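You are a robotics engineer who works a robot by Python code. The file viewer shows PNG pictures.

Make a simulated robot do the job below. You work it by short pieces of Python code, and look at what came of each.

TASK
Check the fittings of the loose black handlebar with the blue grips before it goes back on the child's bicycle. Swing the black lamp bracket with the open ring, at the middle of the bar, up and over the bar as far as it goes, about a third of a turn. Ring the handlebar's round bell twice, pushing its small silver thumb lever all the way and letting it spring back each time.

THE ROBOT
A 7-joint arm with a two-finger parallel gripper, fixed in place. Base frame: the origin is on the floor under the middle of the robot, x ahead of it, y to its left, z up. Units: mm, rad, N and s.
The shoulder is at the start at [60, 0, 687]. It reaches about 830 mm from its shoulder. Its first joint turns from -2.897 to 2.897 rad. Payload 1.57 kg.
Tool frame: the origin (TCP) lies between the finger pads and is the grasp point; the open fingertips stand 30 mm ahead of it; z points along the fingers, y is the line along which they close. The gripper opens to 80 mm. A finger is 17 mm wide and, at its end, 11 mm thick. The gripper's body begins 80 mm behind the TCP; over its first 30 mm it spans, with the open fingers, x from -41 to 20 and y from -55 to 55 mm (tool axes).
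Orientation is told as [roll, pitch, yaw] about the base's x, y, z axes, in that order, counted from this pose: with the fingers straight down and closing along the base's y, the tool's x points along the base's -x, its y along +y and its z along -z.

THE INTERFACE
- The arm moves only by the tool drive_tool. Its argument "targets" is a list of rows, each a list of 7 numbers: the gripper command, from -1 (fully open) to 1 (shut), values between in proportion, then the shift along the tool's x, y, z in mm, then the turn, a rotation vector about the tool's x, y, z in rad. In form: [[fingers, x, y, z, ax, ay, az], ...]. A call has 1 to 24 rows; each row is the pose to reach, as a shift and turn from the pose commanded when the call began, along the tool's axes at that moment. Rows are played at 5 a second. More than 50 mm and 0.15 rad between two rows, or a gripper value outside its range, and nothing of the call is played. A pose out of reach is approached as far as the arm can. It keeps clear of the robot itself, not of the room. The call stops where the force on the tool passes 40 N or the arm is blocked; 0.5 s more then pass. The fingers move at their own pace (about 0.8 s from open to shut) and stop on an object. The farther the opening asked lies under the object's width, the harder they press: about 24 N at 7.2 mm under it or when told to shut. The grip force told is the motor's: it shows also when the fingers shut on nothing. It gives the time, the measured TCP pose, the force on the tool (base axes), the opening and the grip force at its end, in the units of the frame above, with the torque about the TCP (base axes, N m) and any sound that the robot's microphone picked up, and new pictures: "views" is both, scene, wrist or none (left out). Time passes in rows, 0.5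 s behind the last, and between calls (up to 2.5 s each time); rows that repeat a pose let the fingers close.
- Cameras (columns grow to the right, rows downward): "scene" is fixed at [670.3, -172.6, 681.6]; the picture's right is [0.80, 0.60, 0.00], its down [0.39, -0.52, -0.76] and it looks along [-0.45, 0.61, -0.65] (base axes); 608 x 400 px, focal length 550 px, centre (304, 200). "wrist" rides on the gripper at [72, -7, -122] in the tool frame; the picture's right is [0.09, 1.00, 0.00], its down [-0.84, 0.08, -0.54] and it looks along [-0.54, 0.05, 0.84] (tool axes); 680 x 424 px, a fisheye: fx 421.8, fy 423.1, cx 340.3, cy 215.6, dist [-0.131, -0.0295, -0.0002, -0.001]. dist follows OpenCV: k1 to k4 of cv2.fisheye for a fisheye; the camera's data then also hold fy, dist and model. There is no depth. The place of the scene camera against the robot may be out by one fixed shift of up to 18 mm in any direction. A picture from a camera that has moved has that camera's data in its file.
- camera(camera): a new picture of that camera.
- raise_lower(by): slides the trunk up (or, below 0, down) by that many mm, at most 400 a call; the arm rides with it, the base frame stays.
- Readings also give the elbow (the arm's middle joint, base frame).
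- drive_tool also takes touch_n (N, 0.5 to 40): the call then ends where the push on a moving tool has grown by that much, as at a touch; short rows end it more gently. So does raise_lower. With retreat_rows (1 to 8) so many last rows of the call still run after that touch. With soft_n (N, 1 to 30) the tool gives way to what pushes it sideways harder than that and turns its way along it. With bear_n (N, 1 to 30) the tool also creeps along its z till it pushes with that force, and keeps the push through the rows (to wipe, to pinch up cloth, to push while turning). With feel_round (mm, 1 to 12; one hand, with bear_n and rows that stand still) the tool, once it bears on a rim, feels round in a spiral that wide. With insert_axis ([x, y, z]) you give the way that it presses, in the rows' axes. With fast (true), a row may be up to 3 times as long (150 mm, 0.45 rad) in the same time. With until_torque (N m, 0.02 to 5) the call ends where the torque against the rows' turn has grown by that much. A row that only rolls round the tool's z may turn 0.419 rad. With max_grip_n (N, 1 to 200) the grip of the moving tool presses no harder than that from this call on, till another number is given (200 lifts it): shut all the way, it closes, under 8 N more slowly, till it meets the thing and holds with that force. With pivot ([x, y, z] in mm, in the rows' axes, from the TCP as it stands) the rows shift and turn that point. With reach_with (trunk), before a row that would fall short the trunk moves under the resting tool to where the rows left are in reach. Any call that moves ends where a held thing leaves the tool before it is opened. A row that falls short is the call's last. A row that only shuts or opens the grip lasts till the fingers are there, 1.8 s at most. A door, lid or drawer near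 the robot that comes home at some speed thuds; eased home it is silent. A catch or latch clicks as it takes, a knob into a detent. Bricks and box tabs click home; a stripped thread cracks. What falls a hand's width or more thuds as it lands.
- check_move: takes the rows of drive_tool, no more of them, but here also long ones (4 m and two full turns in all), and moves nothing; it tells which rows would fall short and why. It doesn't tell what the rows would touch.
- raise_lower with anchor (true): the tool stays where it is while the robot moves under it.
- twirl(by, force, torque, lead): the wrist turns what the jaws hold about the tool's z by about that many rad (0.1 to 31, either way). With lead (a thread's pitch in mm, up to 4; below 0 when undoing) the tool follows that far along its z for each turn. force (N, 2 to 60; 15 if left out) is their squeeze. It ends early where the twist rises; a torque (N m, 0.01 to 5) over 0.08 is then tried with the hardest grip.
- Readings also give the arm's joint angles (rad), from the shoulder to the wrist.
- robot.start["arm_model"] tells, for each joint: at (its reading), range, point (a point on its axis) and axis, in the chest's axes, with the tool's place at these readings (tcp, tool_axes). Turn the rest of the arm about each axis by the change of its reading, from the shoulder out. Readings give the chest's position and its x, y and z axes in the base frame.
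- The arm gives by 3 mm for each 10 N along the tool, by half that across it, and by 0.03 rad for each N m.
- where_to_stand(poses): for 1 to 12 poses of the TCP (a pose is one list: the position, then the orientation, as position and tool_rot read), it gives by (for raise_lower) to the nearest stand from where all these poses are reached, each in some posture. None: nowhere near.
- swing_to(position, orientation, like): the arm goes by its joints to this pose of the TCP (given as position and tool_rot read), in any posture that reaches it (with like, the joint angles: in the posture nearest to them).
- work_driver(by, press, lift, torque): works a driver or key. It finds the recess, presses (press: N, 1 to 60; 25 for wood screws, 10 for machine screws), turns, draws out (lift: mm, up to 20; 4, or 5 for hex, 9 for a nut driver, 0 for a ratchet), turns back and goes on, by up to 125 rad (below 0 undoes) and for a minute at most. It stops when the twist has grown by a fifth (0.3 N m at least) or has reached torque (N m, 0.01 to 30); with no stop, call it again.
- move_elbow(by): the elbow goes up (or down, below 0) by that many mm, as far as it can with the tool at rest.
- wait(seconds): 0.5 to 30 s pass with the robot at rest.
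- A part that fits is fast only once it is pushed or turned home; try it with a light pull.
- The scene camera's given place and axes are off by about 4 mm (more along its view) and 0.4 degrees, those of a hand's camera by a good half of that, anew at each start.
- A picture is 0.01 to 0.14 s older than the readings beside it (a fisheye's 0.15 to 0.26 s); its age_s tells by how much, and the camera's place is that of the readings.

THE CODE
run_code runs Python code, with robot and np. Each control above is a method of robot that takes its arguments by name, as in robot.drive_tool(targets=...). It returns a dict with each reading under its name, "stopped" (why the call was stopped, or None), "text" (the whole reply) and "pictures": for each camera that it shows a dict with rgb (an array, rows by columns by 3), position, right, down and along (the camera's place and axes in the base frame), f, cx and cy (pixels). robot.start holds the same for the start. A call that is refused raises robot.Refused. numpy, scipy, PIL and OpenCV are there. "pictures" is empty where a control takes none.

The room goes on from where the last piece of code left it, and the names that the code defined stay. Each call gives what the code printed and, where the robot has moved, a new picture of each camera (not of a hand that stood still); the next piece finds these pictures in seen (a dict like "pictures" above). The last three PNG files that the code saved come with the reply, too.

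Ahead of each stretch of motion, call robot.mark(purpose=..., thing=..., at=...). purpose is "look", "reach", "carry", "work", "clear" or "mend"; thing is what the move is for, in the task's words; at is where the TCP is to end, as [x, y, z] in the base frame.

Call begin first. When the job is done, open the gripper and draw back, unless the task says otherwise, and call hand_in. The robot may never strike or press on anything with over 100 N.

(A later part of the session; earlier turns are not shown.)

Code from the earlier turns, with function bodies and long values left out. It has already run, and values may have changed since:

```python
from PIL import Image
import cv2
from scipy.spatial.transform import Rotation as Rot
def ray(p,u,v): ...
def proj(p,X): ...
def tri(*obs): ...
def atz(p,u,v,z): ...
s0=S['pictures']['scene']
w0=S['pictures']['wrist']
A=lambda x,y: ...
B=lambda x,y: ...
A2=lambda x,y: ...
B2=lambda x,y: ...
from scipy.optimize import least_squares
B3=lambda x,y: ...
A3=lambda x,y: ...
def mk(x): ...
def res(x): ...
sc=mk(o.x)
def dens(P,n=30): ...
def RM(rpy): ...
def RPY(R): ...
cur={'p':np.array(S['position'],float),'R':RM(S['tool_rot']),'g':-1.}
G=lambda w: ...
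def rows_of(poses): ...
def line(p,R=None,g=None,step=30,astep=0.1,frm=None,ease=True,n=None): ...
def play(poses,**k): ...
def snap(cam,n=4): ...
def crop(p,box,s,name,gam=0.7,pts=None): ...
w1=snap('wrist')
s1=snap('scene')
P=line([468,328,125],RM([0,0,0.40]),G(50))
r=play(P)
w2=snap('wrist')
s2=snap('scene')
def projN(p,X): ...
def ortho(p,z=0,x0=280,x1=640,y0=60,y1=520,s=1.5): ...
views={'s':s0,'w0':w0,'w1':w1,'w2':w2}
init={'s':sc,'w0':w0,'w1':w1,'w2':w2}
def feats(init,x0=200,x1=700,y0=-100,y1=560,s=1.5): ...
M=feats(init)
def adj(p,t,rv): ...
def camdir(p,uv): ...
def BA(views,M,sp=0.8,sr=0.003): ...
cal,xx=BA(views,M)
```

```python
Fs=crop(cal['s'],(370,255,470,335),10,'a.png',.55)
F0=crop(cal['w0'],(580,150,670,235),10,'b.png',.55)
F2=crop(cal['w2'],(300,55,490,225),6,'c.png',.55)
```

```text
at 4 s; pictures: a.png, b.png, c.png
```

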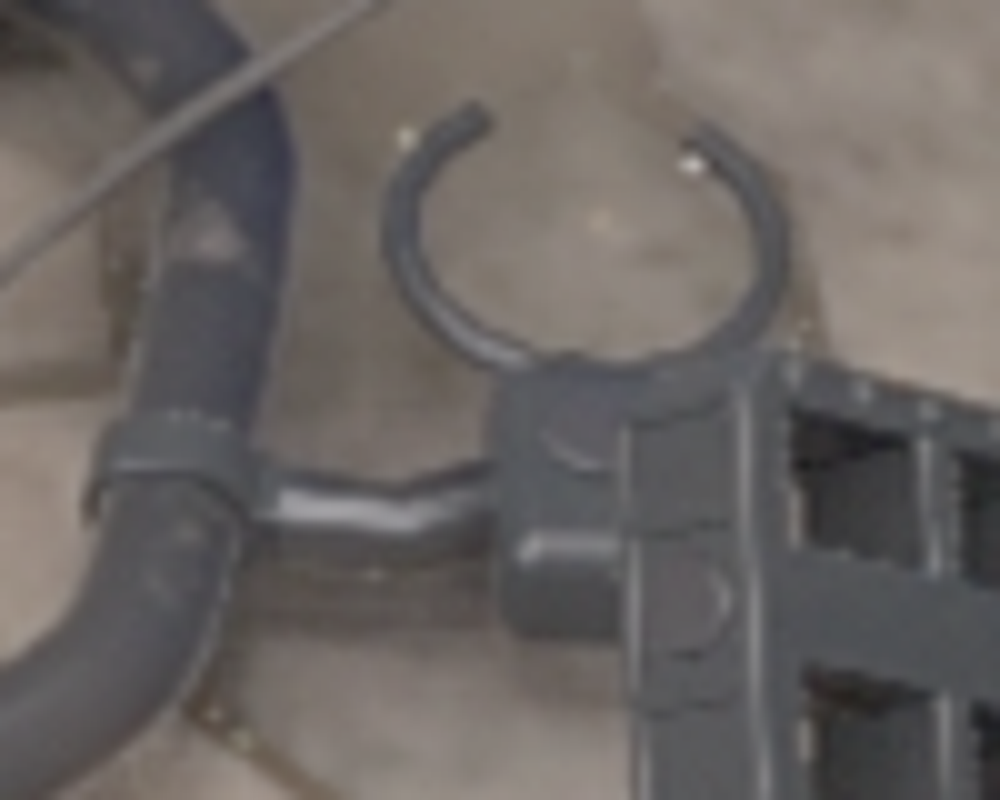

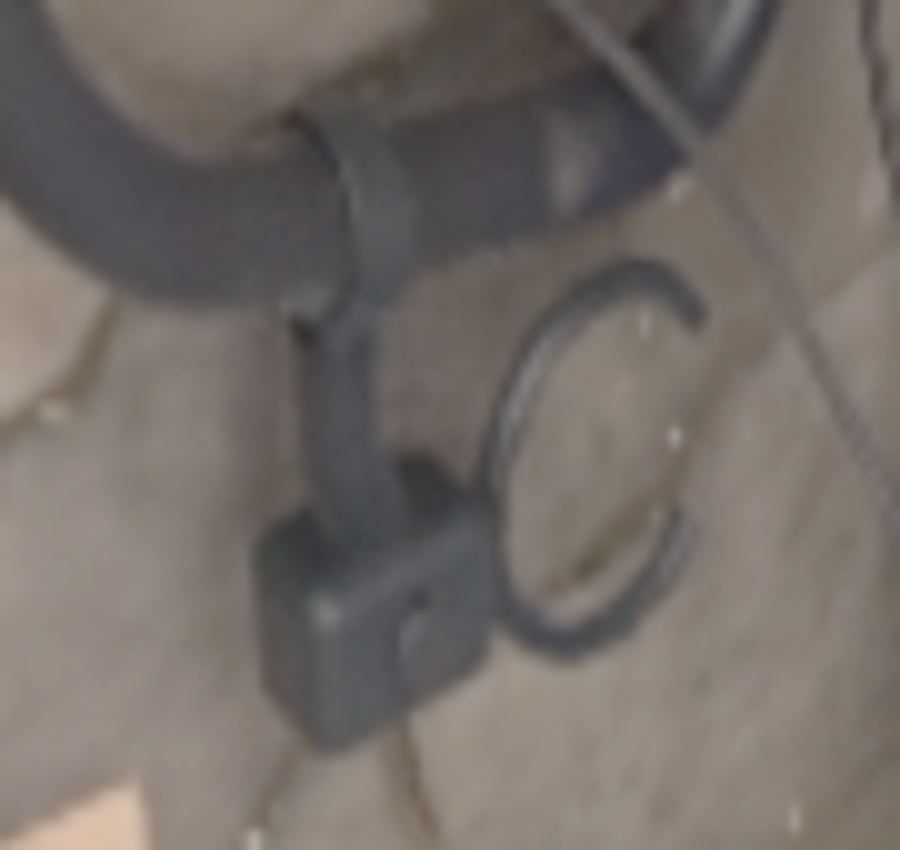

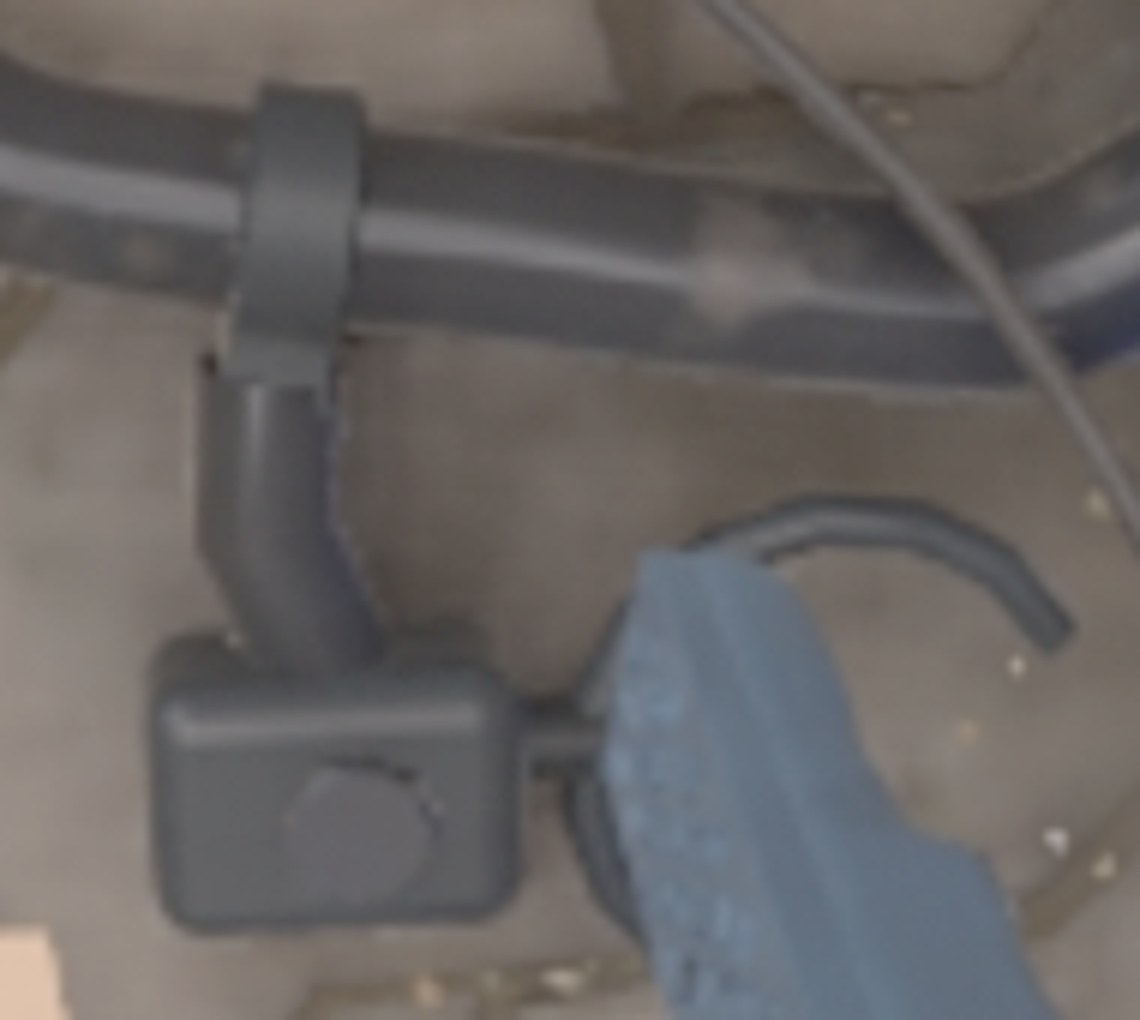

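```python
T={}
T['tip1']=tri(Fs(485,112),F0(698,325),F2(1062,640))
T['tip2']=tri(Fs(693,130),F0(685,510))
T['blockcorner']=tri(Fs(528,548),F0(325,608),F2(180,722))
T['disc']=tri(Fs(595,425),F0(428,635),F2(360,835))
T['bend']=tri(Fs(400,520),F0(342,455),F2(272,535))
T['stemroot']=tri(Fs(265,502),F0(338,345),F2(270,385))
T['collarC']=tri(Fs(172,482),F0(350,222),F2(298,218))
T['smudge']=tri(Fs(215,238),F0(570,165),F2(735,262))
for k,v in T.items():print(k,v)
# bar axis from silhouettes
edges=[F2(380,130),F2(600,153),F2(800,186),F2(380,325),F2(600,355),F2(800,385),F2(200,108),F2(200,300),Fs(130,400),Fs(158,260),Fs(255,410),Fs(282,280),F0(410,125),F0(550,85),F0(430,268),F0(560,228)]
def fb(x):
    a=np.array([x[0],320,x[1]]);d=np.array([-np.sin(x[2]),np.cos(x[2]),x[3]]);d/=np.linalg.norm(d);r=[]
    for e in edges:
        o,w=ray(*e);n=np.cross(w,d);n/=np.linalg.norm(n);r.append(abs((a-o)@n)-x[4])
    return r
o=least_squares(fb,[452,13,.4,0,11]);print(o.x,np.round(o.fun,1))
```

```text
tip1 (array([446.7, 410.6,  18.5]), [0.2, 0.4, 0.5])
tip2 (array([475.6, 425. ,  19. ]), [1.0, 1.0])
blockcorner (array([495.2, 328. ,  31.1]), [0.1, 0.2, 0.1])
disc (array([494.6, 348.3,  36.9]), [0.7, 1.1, 0.9])
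bend (array([476.2, 327.7,  23.5]), [0.5, 0.7, 0.6])
stemroot (array([460.5, 318.4,  25.3]), [1.9, 1.2, 1.7])
collarC (array([445.4, 314.5,  22.8]), [0.2, 0.3, 0.2])
smudge (array([427.9, 353.8,  27.9]), [1.4, 0.5, 1.3])
[443.571  21.105   0.367  -0.005   9.518] [ 0.1  0.9  1.   0.3  0.4  0.3  0.3 -0.2 -0.6 -0.3 -0.1  0.2 -0.9 -0.5
 -0.3 -0.4]
at 4 s; pictures: none, as the robot has not moved
```

```python
def plane(p,O,e1,e2,r1,r2,s=5,grid=10,gam=.55):
    a=np.arange(r1[0],r1[1],1/s);b=np.arange(r2[0],r2[1],1/s);Aa,Bb=np.meshgrid(a,b,indexing='ij')
    uv=projN(p,O+Aa[...,None]*e1+Bb[...,None]*e2).astype(np.float32)
    im=cv2.remap((255*(p['rgb']/255.)**gam).astype(np.uint8),uv[...,0],uv[...,1],cv2.INTER_CUBIC)
    for i in range(r1[0],r1[1],grid):
        for j in range(r2[0],r2[1],grid):
            cv2.circle(im,(int((j-r2[0])*s),int((i-r1[0])*s)),2 if i==0 or j==0 else 1,(255,0,0) if i==0 or j==0 else (255,255,0),-1)
    return im
H=np.array([445.4,314.5,22.]);yaw=.40
U=np.array([np.cos(yaw),np.sin(yaw),0]);V=np.array([-np.sin(yaw),np.cos(yaw),0]);Z=np.array([0,0,1.])
ims=[plane(cal[k],H,U,V,(-50,90),(-40,110),4) for k in('s','w0','w1','w2')]
Image.fromarray(np.vstack([np.hstack(ims[:2]),np.hstack(ims[2:])])).save('a.png')
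```

```text
at 4 s; pictures: a.png
```

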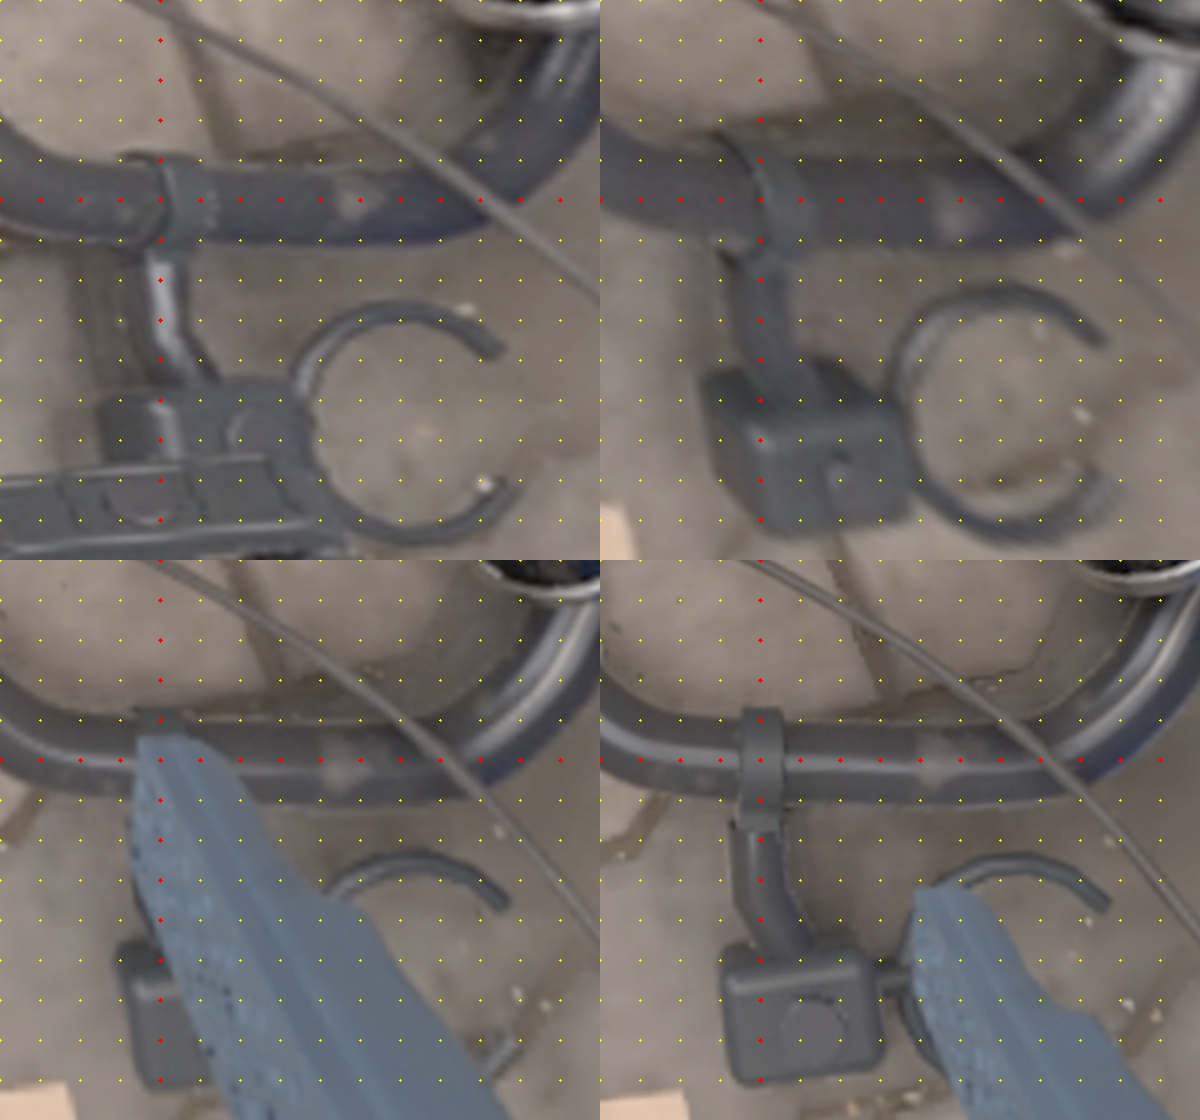

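```python
yaw=.39
U=np.array([np.cos(yaw),np.sin(yaw),0]);V=np.array([-np.sin(yaw),np.cos(yaw),0])
rad=np.radians
def Rl(lean,y=None): return RM([0,-rad(lean),yaw if y is None else y])
print(Rl(15)[:,2])
def pose_at(pt,R,ahead): return pt-R[:,2]*ahead
for l in(6,8,10,12,14,16):
    R=Rl(l);p=pose_at(H+27*U,R,20)
    print(l,p,robot.where_to_stand(poses=[list(p)+list(RPY(R))])['text'])
for l in(55,62,68):
    a=rad(l-12);R=Rl(l);p=pose_at(H+27*(U*np.cos(a)+Z*np.sin(a)),R,20)
    print(l,p,p+R@[72,-7,-122],p-R[:,2]*225,robot.where_to_stand(poses=[list(p)+list(RPY(R))])['text'])
print('box',[atz(cal['s'],*q,0) for q in[(240,228),(209,216),(268,198)]])
# hand camera housing extent
print(r['position'])
Rr=RM(r['tool_rot']);pp=np.array(r['position'])
q=dict(cal['s']);q['rgb']=s2['rgb']
Image.fromarray(plane(q,pp+Rr@[0,-7,0],Rr[:,2],-Rr[:,0],(-280,50),(-130,80),3)).save('a.png')
```

```text
[ 0.239  0.098 -0.966]
6 [468.439 323.97   41.89 ] by: None
8 [467.798 323.707  41.805] by: None
10 [467.16  323.445  41.696] by: None
12 [466.527 323.184  41.563] by: None
14 [465.897 322.926  41.406] by: None
16 [465.274 322.669  41.225] by: None
55 [448.511 315.779  51.885] [320.544 255.609  62.883] [278.042 245.707 180.94 ] by: None
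62 [445.119 314.385  52.073] [316.886 254.105  45.776] [261.374 238.855 157.704] by: None
68 [442.213 313.19   51.876] [315.306 253.456  30.821] [249.262 233.877 136.163] by: None
box [array([148.1, 322.7,   0. ]), array([ 82.4, 313.1,   0. ]), array([136.4, 414.2,   0. ])]
[458.7, 313.1, 136.3]
at 4 s; pictures: scene, wrist, a.png
```

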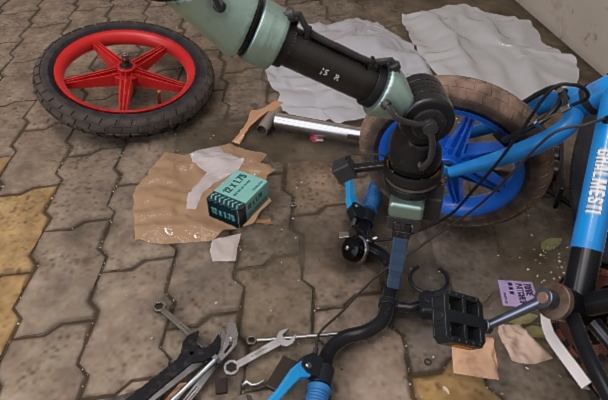

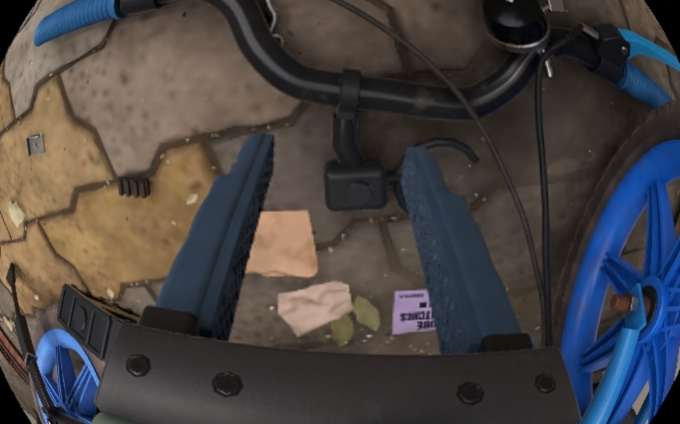

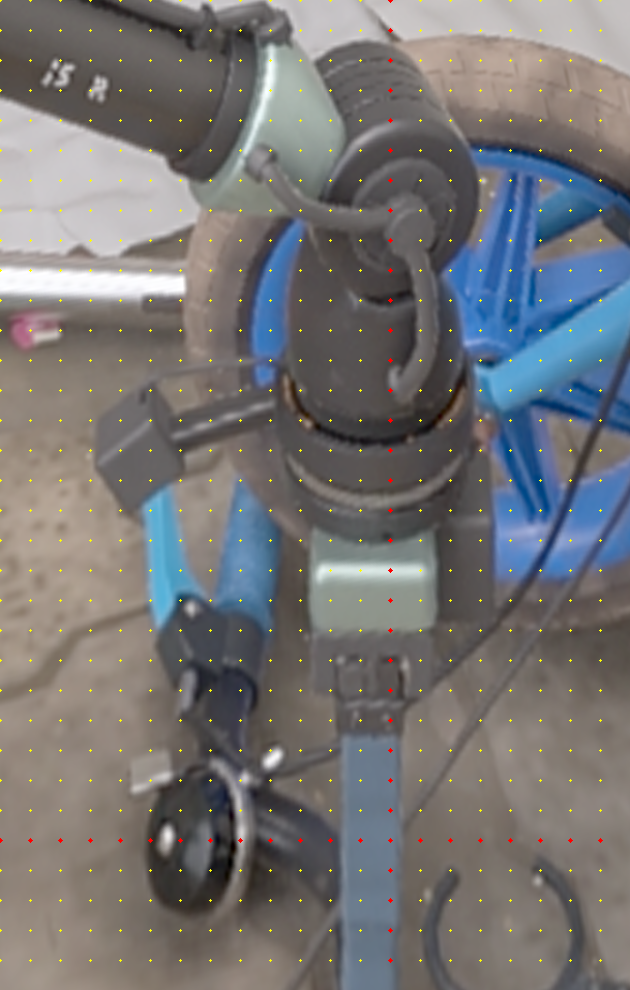

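```python
for l in(8,12,16,20,30,55):
    R=Rl(l);p=pose_at(H+27*U,R,20)
    print(l,robot.check_move(targets=rows_of([(p,R,0)]))['text'])
def tips(pp,Rr,w):
    return [pp+Rr@[x,s*(w/2+t),z] for s in(-1,1) for x in(-8.5,8.5) for t in(0,11) for z in(30,15,0,-30)]
E=crop(cal['w2'],(220,110,480,280),4,'a.png',pts=tips(pp,Rr,50.8))
crop(q,(365,220,425,305),10,'b.png',pts=tips(pp,Rr,50.8))
q1=dict(cal['s']);q1['rgb']=s1['rgb']
crop(q1,(315,215,375,300),10,'c.png',pts=tips(np.array([426.5,236.1,189.9]),RM([-.002,.007,.33]),61.2))
```

```text
8 would fall short: row 1 (row 1: the arm is stretched; short by 93.0 mm and 0.14 rad; no clear posture reaches the last pose from here; with reach_with the robot looks for a place from which the rows are in reach)
12 would fall short: row 1 (row 1: the arm is stretched; short by 92.0 mm and 0.192 rad; no clear posture reaches the last pose from here; with reach_with the robot looks for a place from which the rows are in reach)
16 would fall short: row 1 (row 1: the arm is stretched; short by 85.0 mm and 0.244 rad; the last pose is in reach with the trunk moved by -50.0 mm; with reach_with the robot looks for a place from which the rows are in reach)
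20 would fall short: row 1 (row 1: the arm is stretched; short by 55.0 mm and 0.192 rad; the last pose is in reach with the trunk moved by -50.0 mm; with reach_with the robot looks for a place from which the rows are in reach)
30 would fall short: row 1 (row 1: the arm is stretched; short by 13.0 mm and 0.07 rad; the last pose is in reach with the trunk moved by -50.0 mm; with reach_with the robot looks for a place from which the rows are in reach)
55 would fall short: row 1 (row 1: the arm is stretched; short by 13.0 mm and 0.122 rad; the last pose is in reach with the trunk moved by -50.0 mm; with reach_with the robot looks for a place from which the rows are in reach)
at 4 s; pictures: scene, wrist, a.png, b.png, c.png
```

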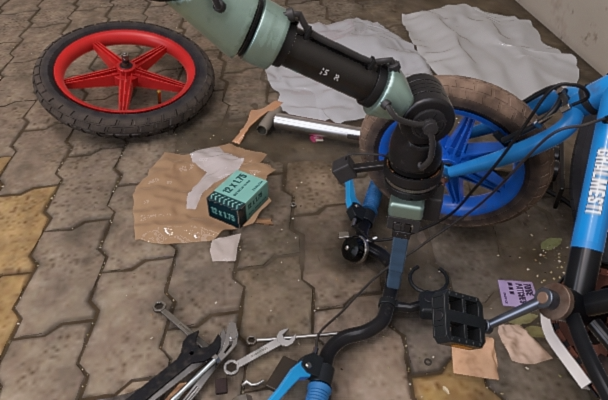

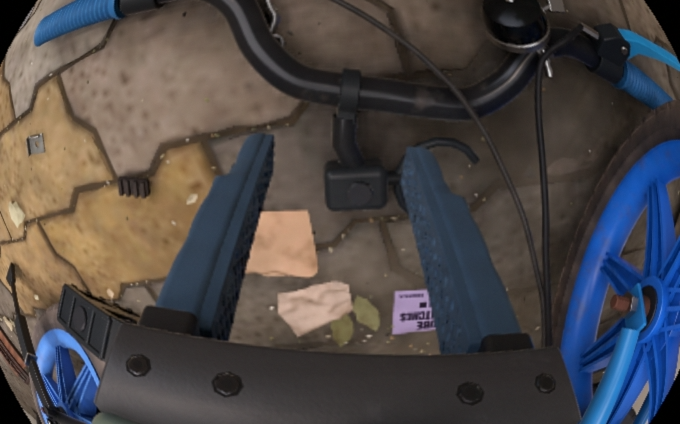

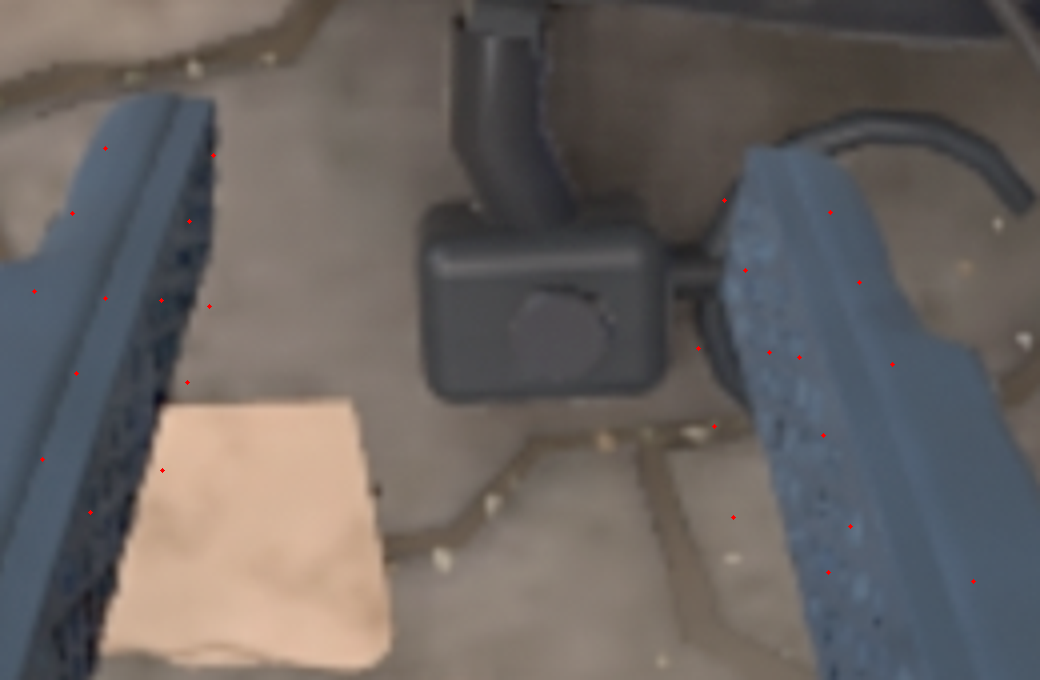

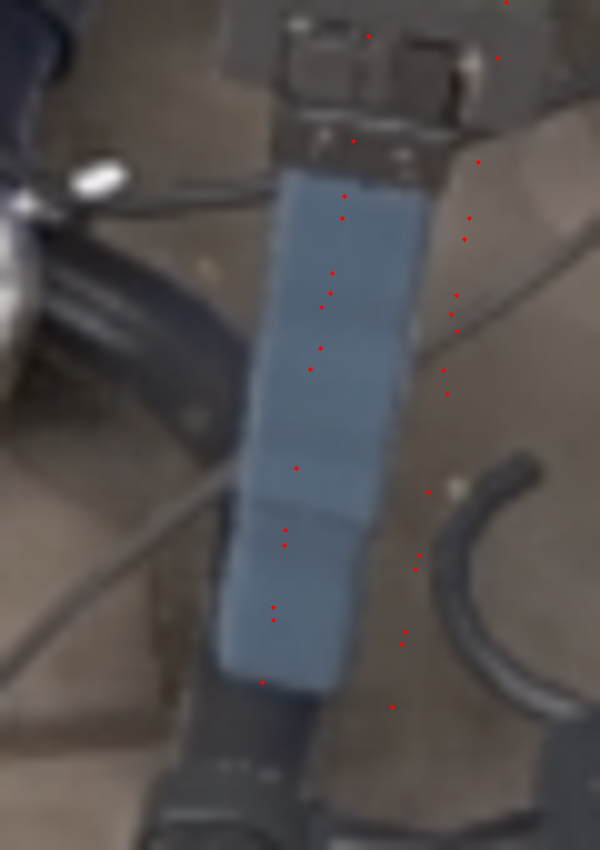

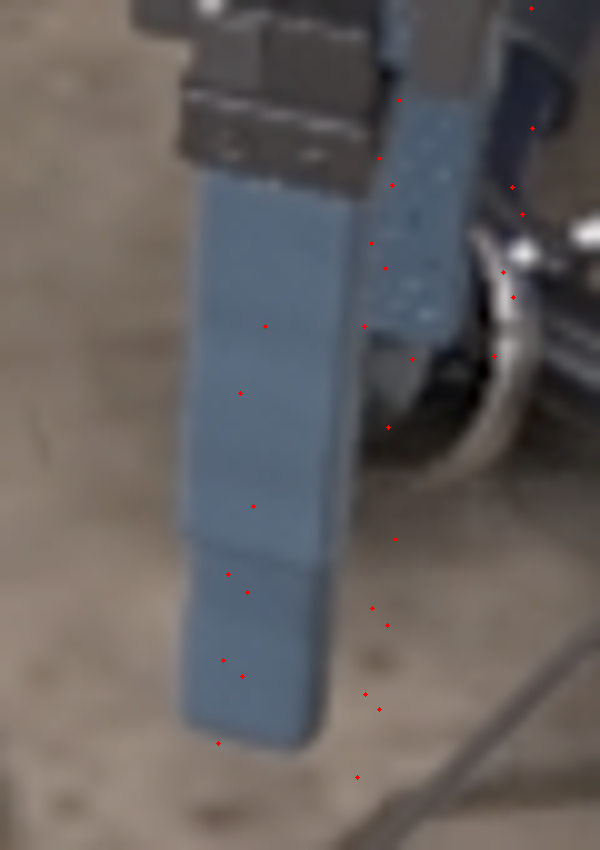

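```python
# wrist camera in the tool frame (nominal)
def in_tool(p,pp,Rr):
    q=dict(p);q['position']=Rr.T@(p['position']-pp)
    for k in('right','down','along'):q[k]=Rr.T@p[k]
    return q
wt=in_tool(w2,pp,Rr);print(wt['position'])
tipobs=[([8.5,-25.4,30],E(213,101)[1:]),([8.5,25.4,30],E(750,149)[1:]),([-8.5,-25.4,30],E(213,248)[1:]),([-8.5,25.4,30],E(722,288)[1:])]
for X,uv in tipobs:print(proj(wt,X),uv)
R1=RM([-.002,.007,.33]);p1=np.array([426.5,236.1,189.9])
scobs=[(pp+Rr@[0,-25.4-9,29],(365+27.5-.5,220+68.5-.5)),(p1+R1@[0,-30.6-9,29],(315+24.5-.5,215+74.2-.5))]
def BA(views,M,sp=0.8,sr=0.003):
    ks=list(views);DM=[(a,camdir(views[a],ua),b,camdir(views[b],ub)) for a,ua,b,ub in M]
    ia=np.array([ks.index(m[0]) for m in DM]);ib=np.array([ks.index(m[2]) for m in DM]);da=np.array([m[1] for m in DM]);db=np.array([m[3] for m in DM])
    def cams(x):
        return {k:adj(views[k],x[6+6*i:9+6*i]+(x[:3] if k!='s' else 0),x[9+6*i:12+6*i]+(x[3:6] if k!='s' else 0)) for i,k in enumerate(ks)}
    def f(x):
        c=cams(x);r=list(x[:3]/2.)+list(x[3:6]/.004)
        for i,k in enumerate(ks): r+=list(x[6+6*i:9+6*i]/(10 if k=='s' else sp))+list(x[9+6*i:12+6*i]/(.006 if k=='s' else sr))
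        w=adj(wt,x[:3],x[3:6])
        for X,uv in tipobs:r+=list((proj(w,X)-uv)/1.5)
        for X,uv in scobs:r+=list((proj(c['s'],X)-uv)/[.7,1.5])
        Cm=np.array([np.c_[c[k]['right'],c[k]['down'],c[k]['along']] for k in ks]);Pm=np.array([c[k]['position'] for k in ks])
        d=np.einsum('nij,nj->ni',Cm[ia],da);Xa=Pm[ia]-d*(Pm[ia][:,2]/d[:,2])[:,None]
        d=np.einsum('nij,nj->ni',Cm[ib],db);Xb=Pm[ib]-d*(Pm[ib][:,2]/d[:,2])[:,None]
        e=(Xa-Xb)[:,:2]/1.;e=e/((1+(e*e).sum(1))**.4)[:,None]
        return np.r_[r,e.ravel()]
    o=least_squares(f,np.zeros(6+6*len(ks)),x_scale=np.tile([1,1,1,.003,.003,.003],len(ks)+1))
    n=6+6*len(ks)
    print();print(o.x.reshape(-1,6)*[1,1,1,1000,1000,1000],o.cost,len(M),o.fun[n:n+12],np.median(abs(o.fun[n+12:])))
    return cams(o.x),o.x
cal,xx=BA(views,M)
def rc(k,F): return lambda x,y:(cal[k],)+F(x,y)[1:]
fs,f0,f2=rc('s',Fs),rc('w0',F0),rc('w2',F2)
T['tip1']=tri(fs(485,112),f0(698,325),f2(1062,640))
T['tip2']=tri(fs(693,130),f0(685,510))
T['blockcorner']=tri(fs(528,548),f0(325,608),f2(180,722))
T['disc']=tri(fs(595,425),f0(428,635),f2(360,835))
T['bend']=tri(fs(400,520),f0(342,455),f2(272,535))
T['stemroot']=tri(fs(265,502),f0(338,345),f2(270,385))
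T['collarC']=tri(fs(172,482),f0(350,222),f2(298,218))
T['smudge']=tri(fs(215,238),f0(570,165),f2(735,262))
for k,v in T.items():print(k,v)
edges=[f2(380,130),f2(600,153),f2(800,186),f2(380,325),f2(600,355),f2(800,385),f2(200,108),f2(200,300),fs(130,400),fs(158,260),fs(255,410),fs(282,280),f0(410,125),f0(550,85),f0(430,268),f0(560,228)]
o=least_squares(fb,[447,21,.4,0,10]);print(o.x,np.round(o.fun,1))
```

```text
[  72.557   -5.866 -122.158]
[276.884 137.687] (272.75, 134.75)
[404.761 148.663] (407.0, 146.75)
[275.765 175.711] (272.75, 171.5)
[398.282 185.816] (400.0, 181.5)

[[ 0.164  1.708  0.272  2.616  1.733 -2.619]
 [-5.776  4.43  12.989 -7.189  1.216  2.928]
 [ 1.47   0.538 -0.342  1.097  1.656 -1.347]
 [-1.176 -1.132 -1.914  2.218 -2.909  0.601]
 [ 0.144  0.565  1.22  -0.613  3.342 -0.786]] 119.05596322071752 346 [ 2.163 -0.32  -2.115 -0.771  1.319  0.625 -1.796  0.934  0.38  -0.963
 -0.461 -0.65 ] 0.3164369261984721
tip1 (array([453.3, 414.1,  18.7]), [0.2, 0.5, 0.7])
tip2 (array([482.4, 428.5,  19.4]), [1.1, 1.1])
blockcorner (array([502. , 330.9,  31.4]), [0.1, 0.1, 0.0])
disc (array([501.4, 351.3,  37.2]), [0.7, 1.1, 0.8])
bend (array([482.9, 330.6,  23.7]), [0.5, 0.8, 0.7])
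stemroot (array([467.1, 321.2,  25.4]), [1.9, 1.3, 1.7])
collarC (array([452. , 317.3,  22.9]), [0.2, 0.4, 0.3])
smudge (array([434.4, 356.8,  28.1]), [1.4, 0.4, 1.3])
[451.075  21.408   0.366  -0.004   9.573] [ 0.2  1.   1.1  0.2  0.3  0.2  0.3 -0.3 -0.7 -0.4 -0.   0.2 -1.  -0.6
 -0.2 -0.4]
at 4 s; pictures: none, as the robot has not moved
```

```python
H=np.array([452.,317.3,22.4])
robot.mark(purpose='reach',thing='lamp bracket',at=[458.7,313.1,75])
r=robot.raise_lower(by=-61.5);print(r['text'])
cur.update(p=np.array(r['position'],float),R=RM(r['tool_rot']))
for l in(10,12,13,14,15,16,18):
    R=Rl(l);p=pose_at(H+26*U,R,19)
    P1=line(pose_at(H+26*U,R,50),R,G(36));P2=line(p,R,frm=P1[-1],step=12)
    print(l,robot.check_move(targets=rows_of(P1+P2))['text'])
w3=snap('wrist');s3=snap('scene')
```

```text
time: 5.3
position: [459.3, 313.1, 76.1]
tool_rot: [0.003, 0.001, 0.388]
force: [-0.4, -0.8, 0.4]
moment: [0.03, -0.02, -0.03]
gripper_width: 50.8
gripper_force: 0.1
joint angles: [-0.632, 0.916, -0.311, 0.18, 0.281, -1.087, 0.305]
elbow: [259.1, 157.6, 466.6]
trunk travel left (down, up): [0.0, 990.0]
chest position: [0.4, 0.8, 625.6]
chest axes: [[1.0, 0.0, 0.0], [0.0, 1.0, 0.0], [0.0, 0.0, 1.0]]
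10 would fall short: row 5 (row 5: the arm is stretched; short by 9.0 mm and 0.0 rad; no clear posture reaches the last pose from here; with reach_with the robot looks for a place from which the rows are in reach)
12 every row is in reach
13 every row is in reach
14 every row is in reach
15 every row is in reach
16 every row is in reach
18 every row is in reach
at 5 s; pictures: scene, wrist
```

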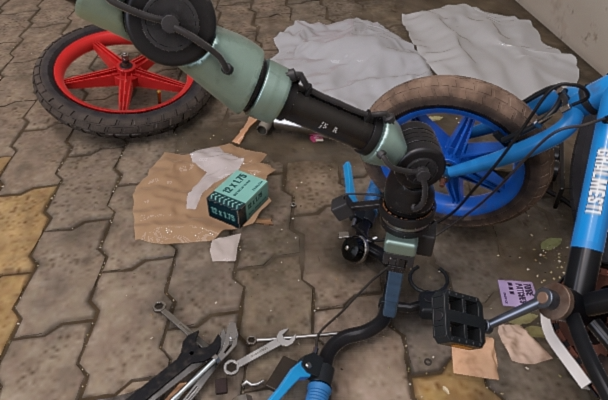

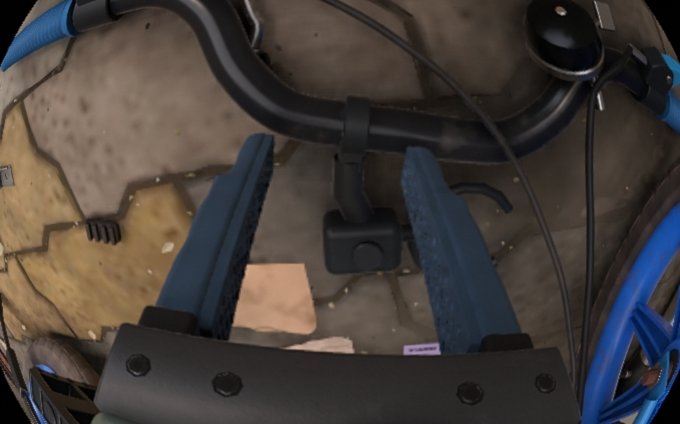

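```python
views['w3']=w3;init=dict(cal);init['w3']=adj(w3,xx[:3],xx[3:6])
M=feats(init);cal,xx=BA(views,M)
fs,f0,f2=rc('s',Fs),rc('w0',F0),rc('w2',F2)
print(tri(fs(172,482),f0(350,222),f2(298,218),(cal['w3'],356,122)))
yaw=.38
U=np.array([np.cos(yaw),np.sin(yaw),0]);V=np.array([-np.sin(yaw),np.cos(yaw),0])
ims=[plane(c,H,U,V,(-50,90),(-40,110),4) for c in(cal['s'],cal['w2'],cal['w3'],adj(w3,xx[:3],xx[3:6]))]
Image.fromarray(np.vstack([np.hstack(ims[:2]),np.hstack(ims[2:])])).save('a.png')
C3=crop(cal['w3'],(510,0,680,140),6,'b.png',.55)
```

```text
s w0 61; s w1 45; s w2 20; s w3 8; w0 w1 65; w0 w2 68; w0 w3 40; w1 w2 78; w1 w3 64; w2 w3 73; 
[[ 0.088  1.706  0.829  3.173  2.194 -3.014]
 [-5.302  3.851 13.364 -7.904  0.593  3.125]
 [ 1.633  0.583 -0.394  0.795  1.781 -1.305]
 [-1.137 -1.23  -2.271  1.918 -3.061  0.764]
 [ 0.19   0.579  0.869 -0.596  3.117 -0.447]
 [-0.291 -0.107  0.915  1.227  0.441 -0.81 ]] 155.69999578112478 522 [ 2.046 -0.363 -1.959 -0.747  1.186  0.67  -1.674  1.039  0.446 -0.914
 -0.49  -0.563] 0.28415602155972974
(array([451.4, 317.4,  22.4]), [0.2, 1.0, 0.3, 1.5])
at 5 s; pictures: a.png, b.png
```

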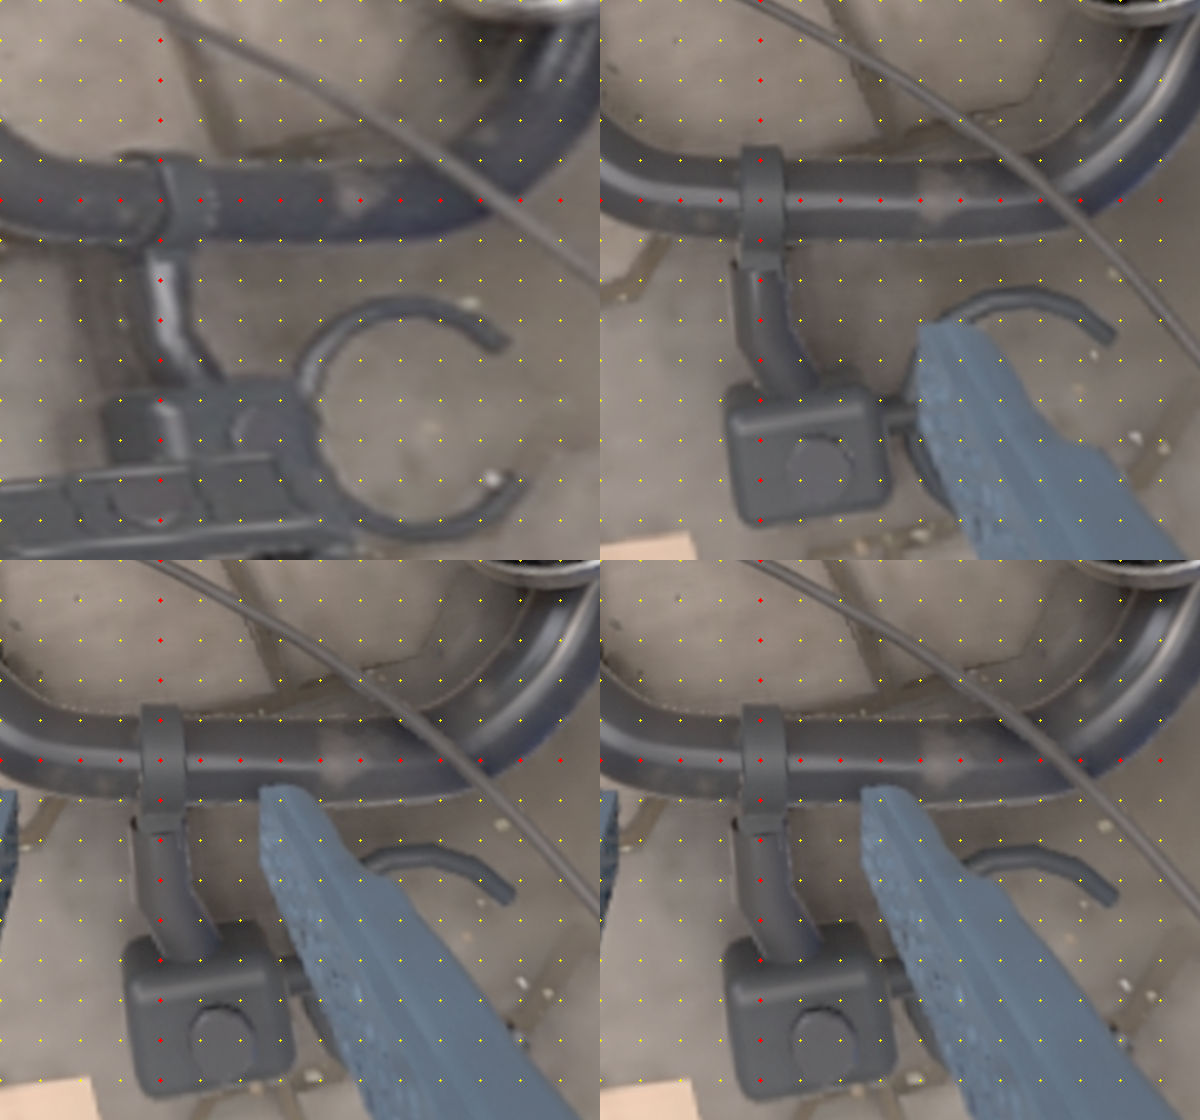

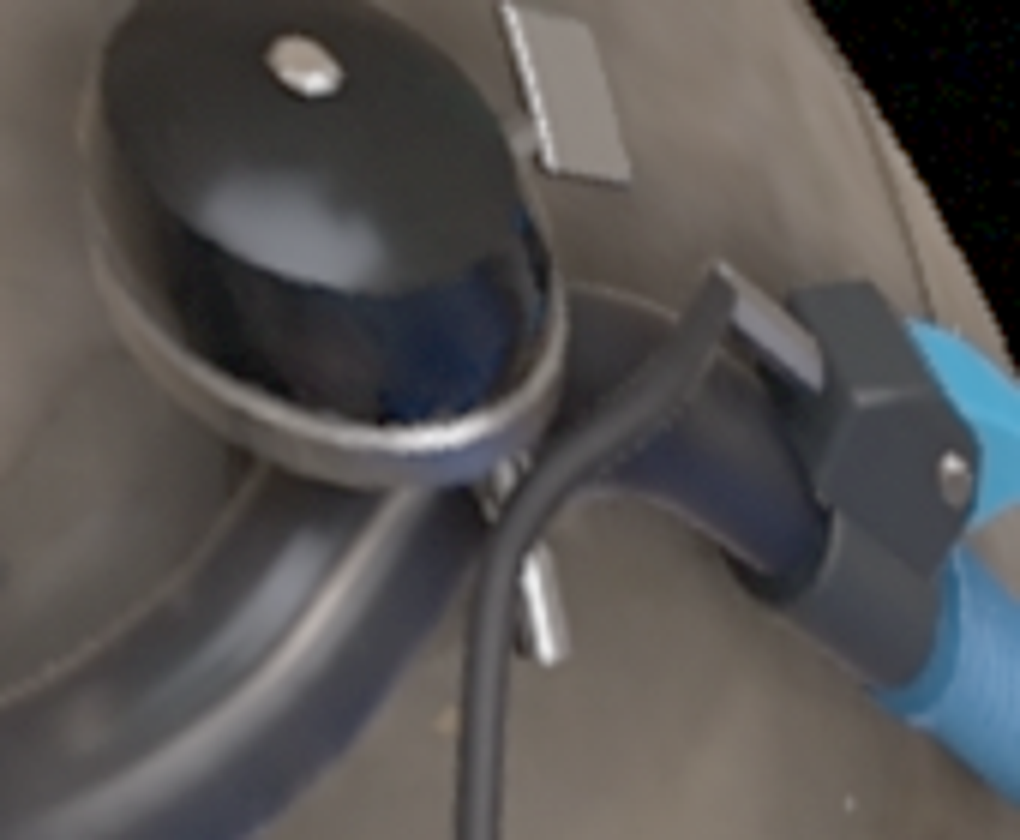

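```python
H=np.array([451.8,317.4,22.4])
L0=13.;Rg=Rl(L0);pg=pose_at(H+26*U+.5*V,Rg,19)
P1=line(pg-Rg[:,2]*27,Rg,G(34),astep=.07);P2=line(pg,Rg,frm=P1[-1],step=8)
def arc(a0,a1,n,p0=None,R_0=None):
    out=[]
    for i in range(1,n+1):
        t=i/n;t=.5*t+.5*(3*t*t-2*t**3);Q=Rot.from_rotvec(-V*rad(a0+(a1-a0)*t)).as_matrix()
        out.append((H+Q@(p0-H),Q@R_0,1.))
    return out
print(robot.check_move(targets=rows_of(P1+P2+arc(0,52,12,pg,Rg)))['text'])
robot.mark(purpose='reach',thing='lamp bracket',at=list(pg))
r=play(P1+P2,touch_n=8);print(pg,RPY(Rg))
w4=snap('wrist');s4=snap('scene')
crop(w4,(240,70,460,280),5,'a.png',.55)
```

```text
every row is in reach
time: 7.7
position: [473.1, 325.3, 39.3]
tool_rot: [-0.001, -0.23, 0.377]
force: [-0.1, 0.6, -0.8]
moment: [0.02, 0.03, 0.0]
gripper_width: 34.2
gripper_force: 0.0
joint angles: [-0.627, 0.752, -0.349, 0.342, 0.159, -0.869, 0.442]
elbow: [237.3, 141.5, 425.0]
joints allow a turn about the tool's z of: [2.618, -3.491]
trunk travel left (down, up): [0.0, 990.0]
chest position: [0.4, 0.8, 626.0]
chest axes: [[1.0, 0.0, 0.0], [0.0, 1.0, 0.0], [0.0, 0.0, 1.0]]
[471.791 325.923  40.913] [ 0.    -0.227  0.38 ]
at 8 s; pictures: scene, wrist, a.png
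```

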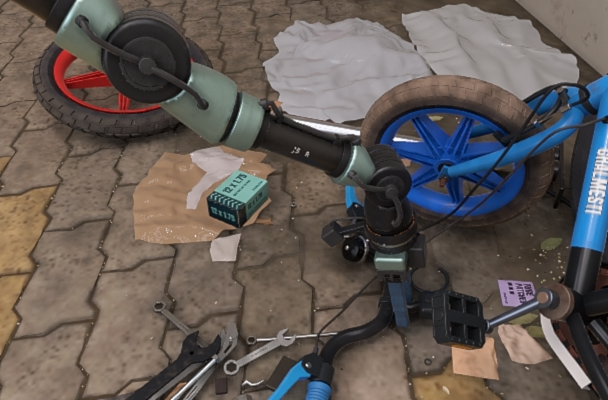

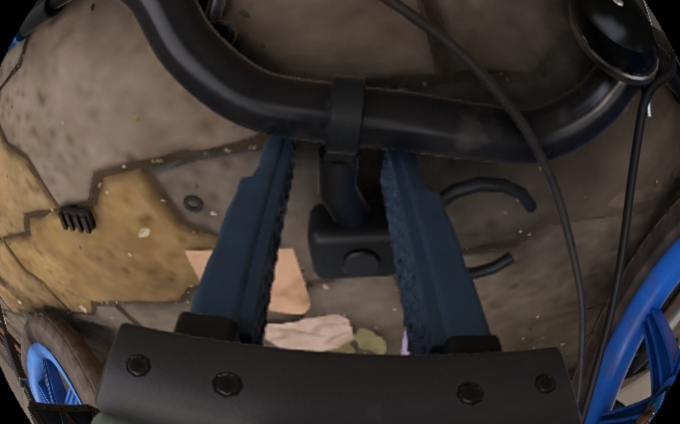

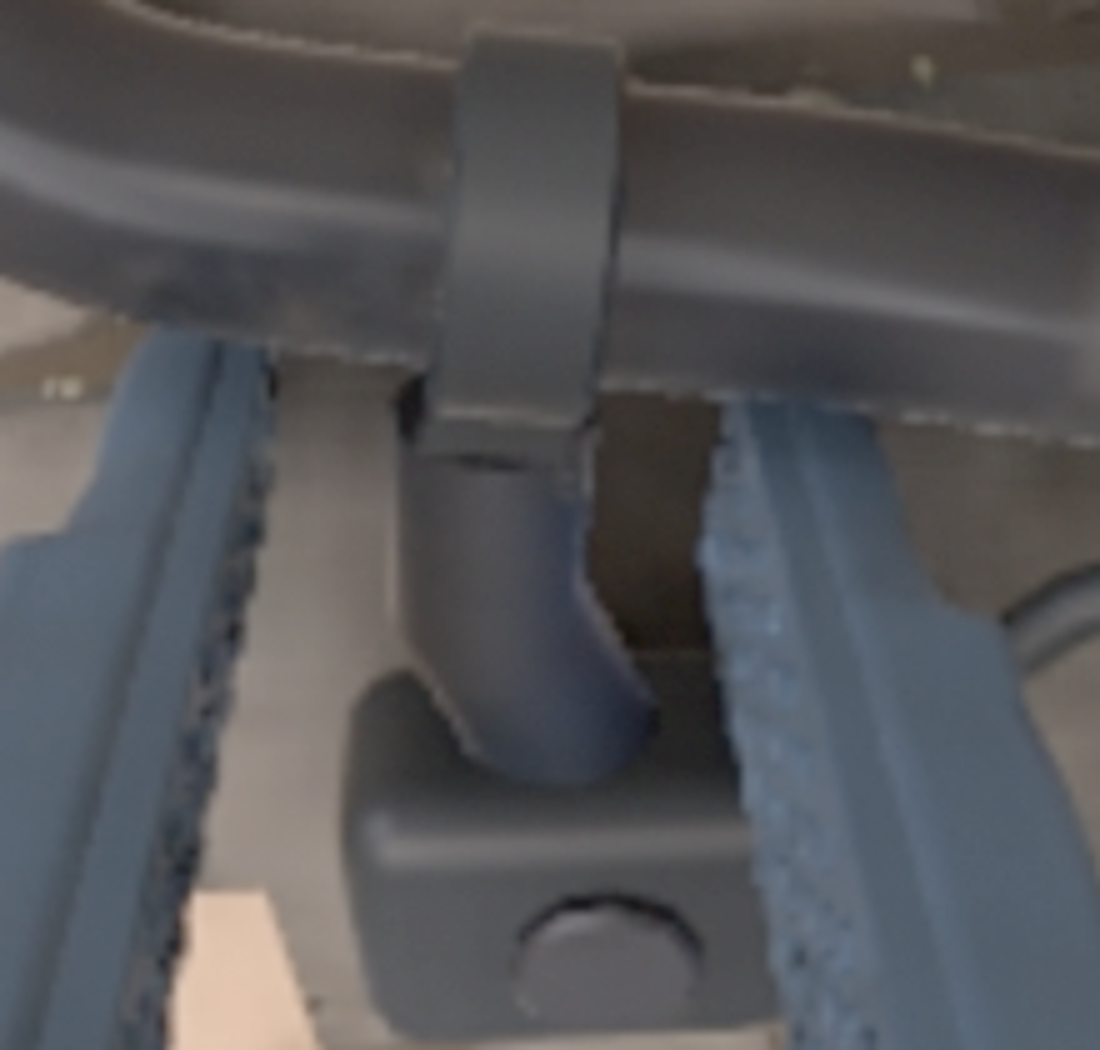

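```python
cur.update(p=np.array(r['position'],float),R=RM(r['tool_rot']))
pg=cur['p'].copy();Rg=cur['R'].copy()
P=[(pg,Rg,1.)]+arc(0,28,7,pg,Rg)
robot.mark(purpose='work',thing='lamp bracket',at=list(P[-1][0]))
r=play(P);print(P[-1][0],RPY(P[-1][1]))
w5=snap('wrist');s5=snap('scene')
def SC(s):
    q=dict(cal['s']);q['rgb']=s['rgb'];return q
def WC(w): return adj(w,xx[:3],xx[3:6])
crop(w5,(240,70,460,280),5,'a.png',.55)
crop(s5,(280,180,500,400),5,'b.png',.55)
```

```text
time: 9.8
position: [461.5, 319.9, 48.9]
tool_rot: [-0.017, -0.713, 0.398]
force: [0.1, -3.4, 1.1]
moment: [-0.32, 0.06, 0.36]
gripper_width: 15.7
gripper_force: 24.5
joint angles: [-0.483, 0.255, -0.436, 1.018, -0.415, -0.67, 0.799]
elbow: [143.9, 58.9, 343.7]
joints allow a turn about the tool's z of: [2.269, -5.236]
trunk travel left (down, up): [0.0, 990.0]
chest position: [0.4, 0.9, 626.0]
chest axes: [[1.0, 0.0, 0.0], [0.0, 1.0, -0.0002], [0.0, 0.0002, 1.0]]
[463.263 321.371  47.984] [ 0.001 -0.719  0.376]
at 10 s; pictures: scene, wrist, a.png, b.png
```

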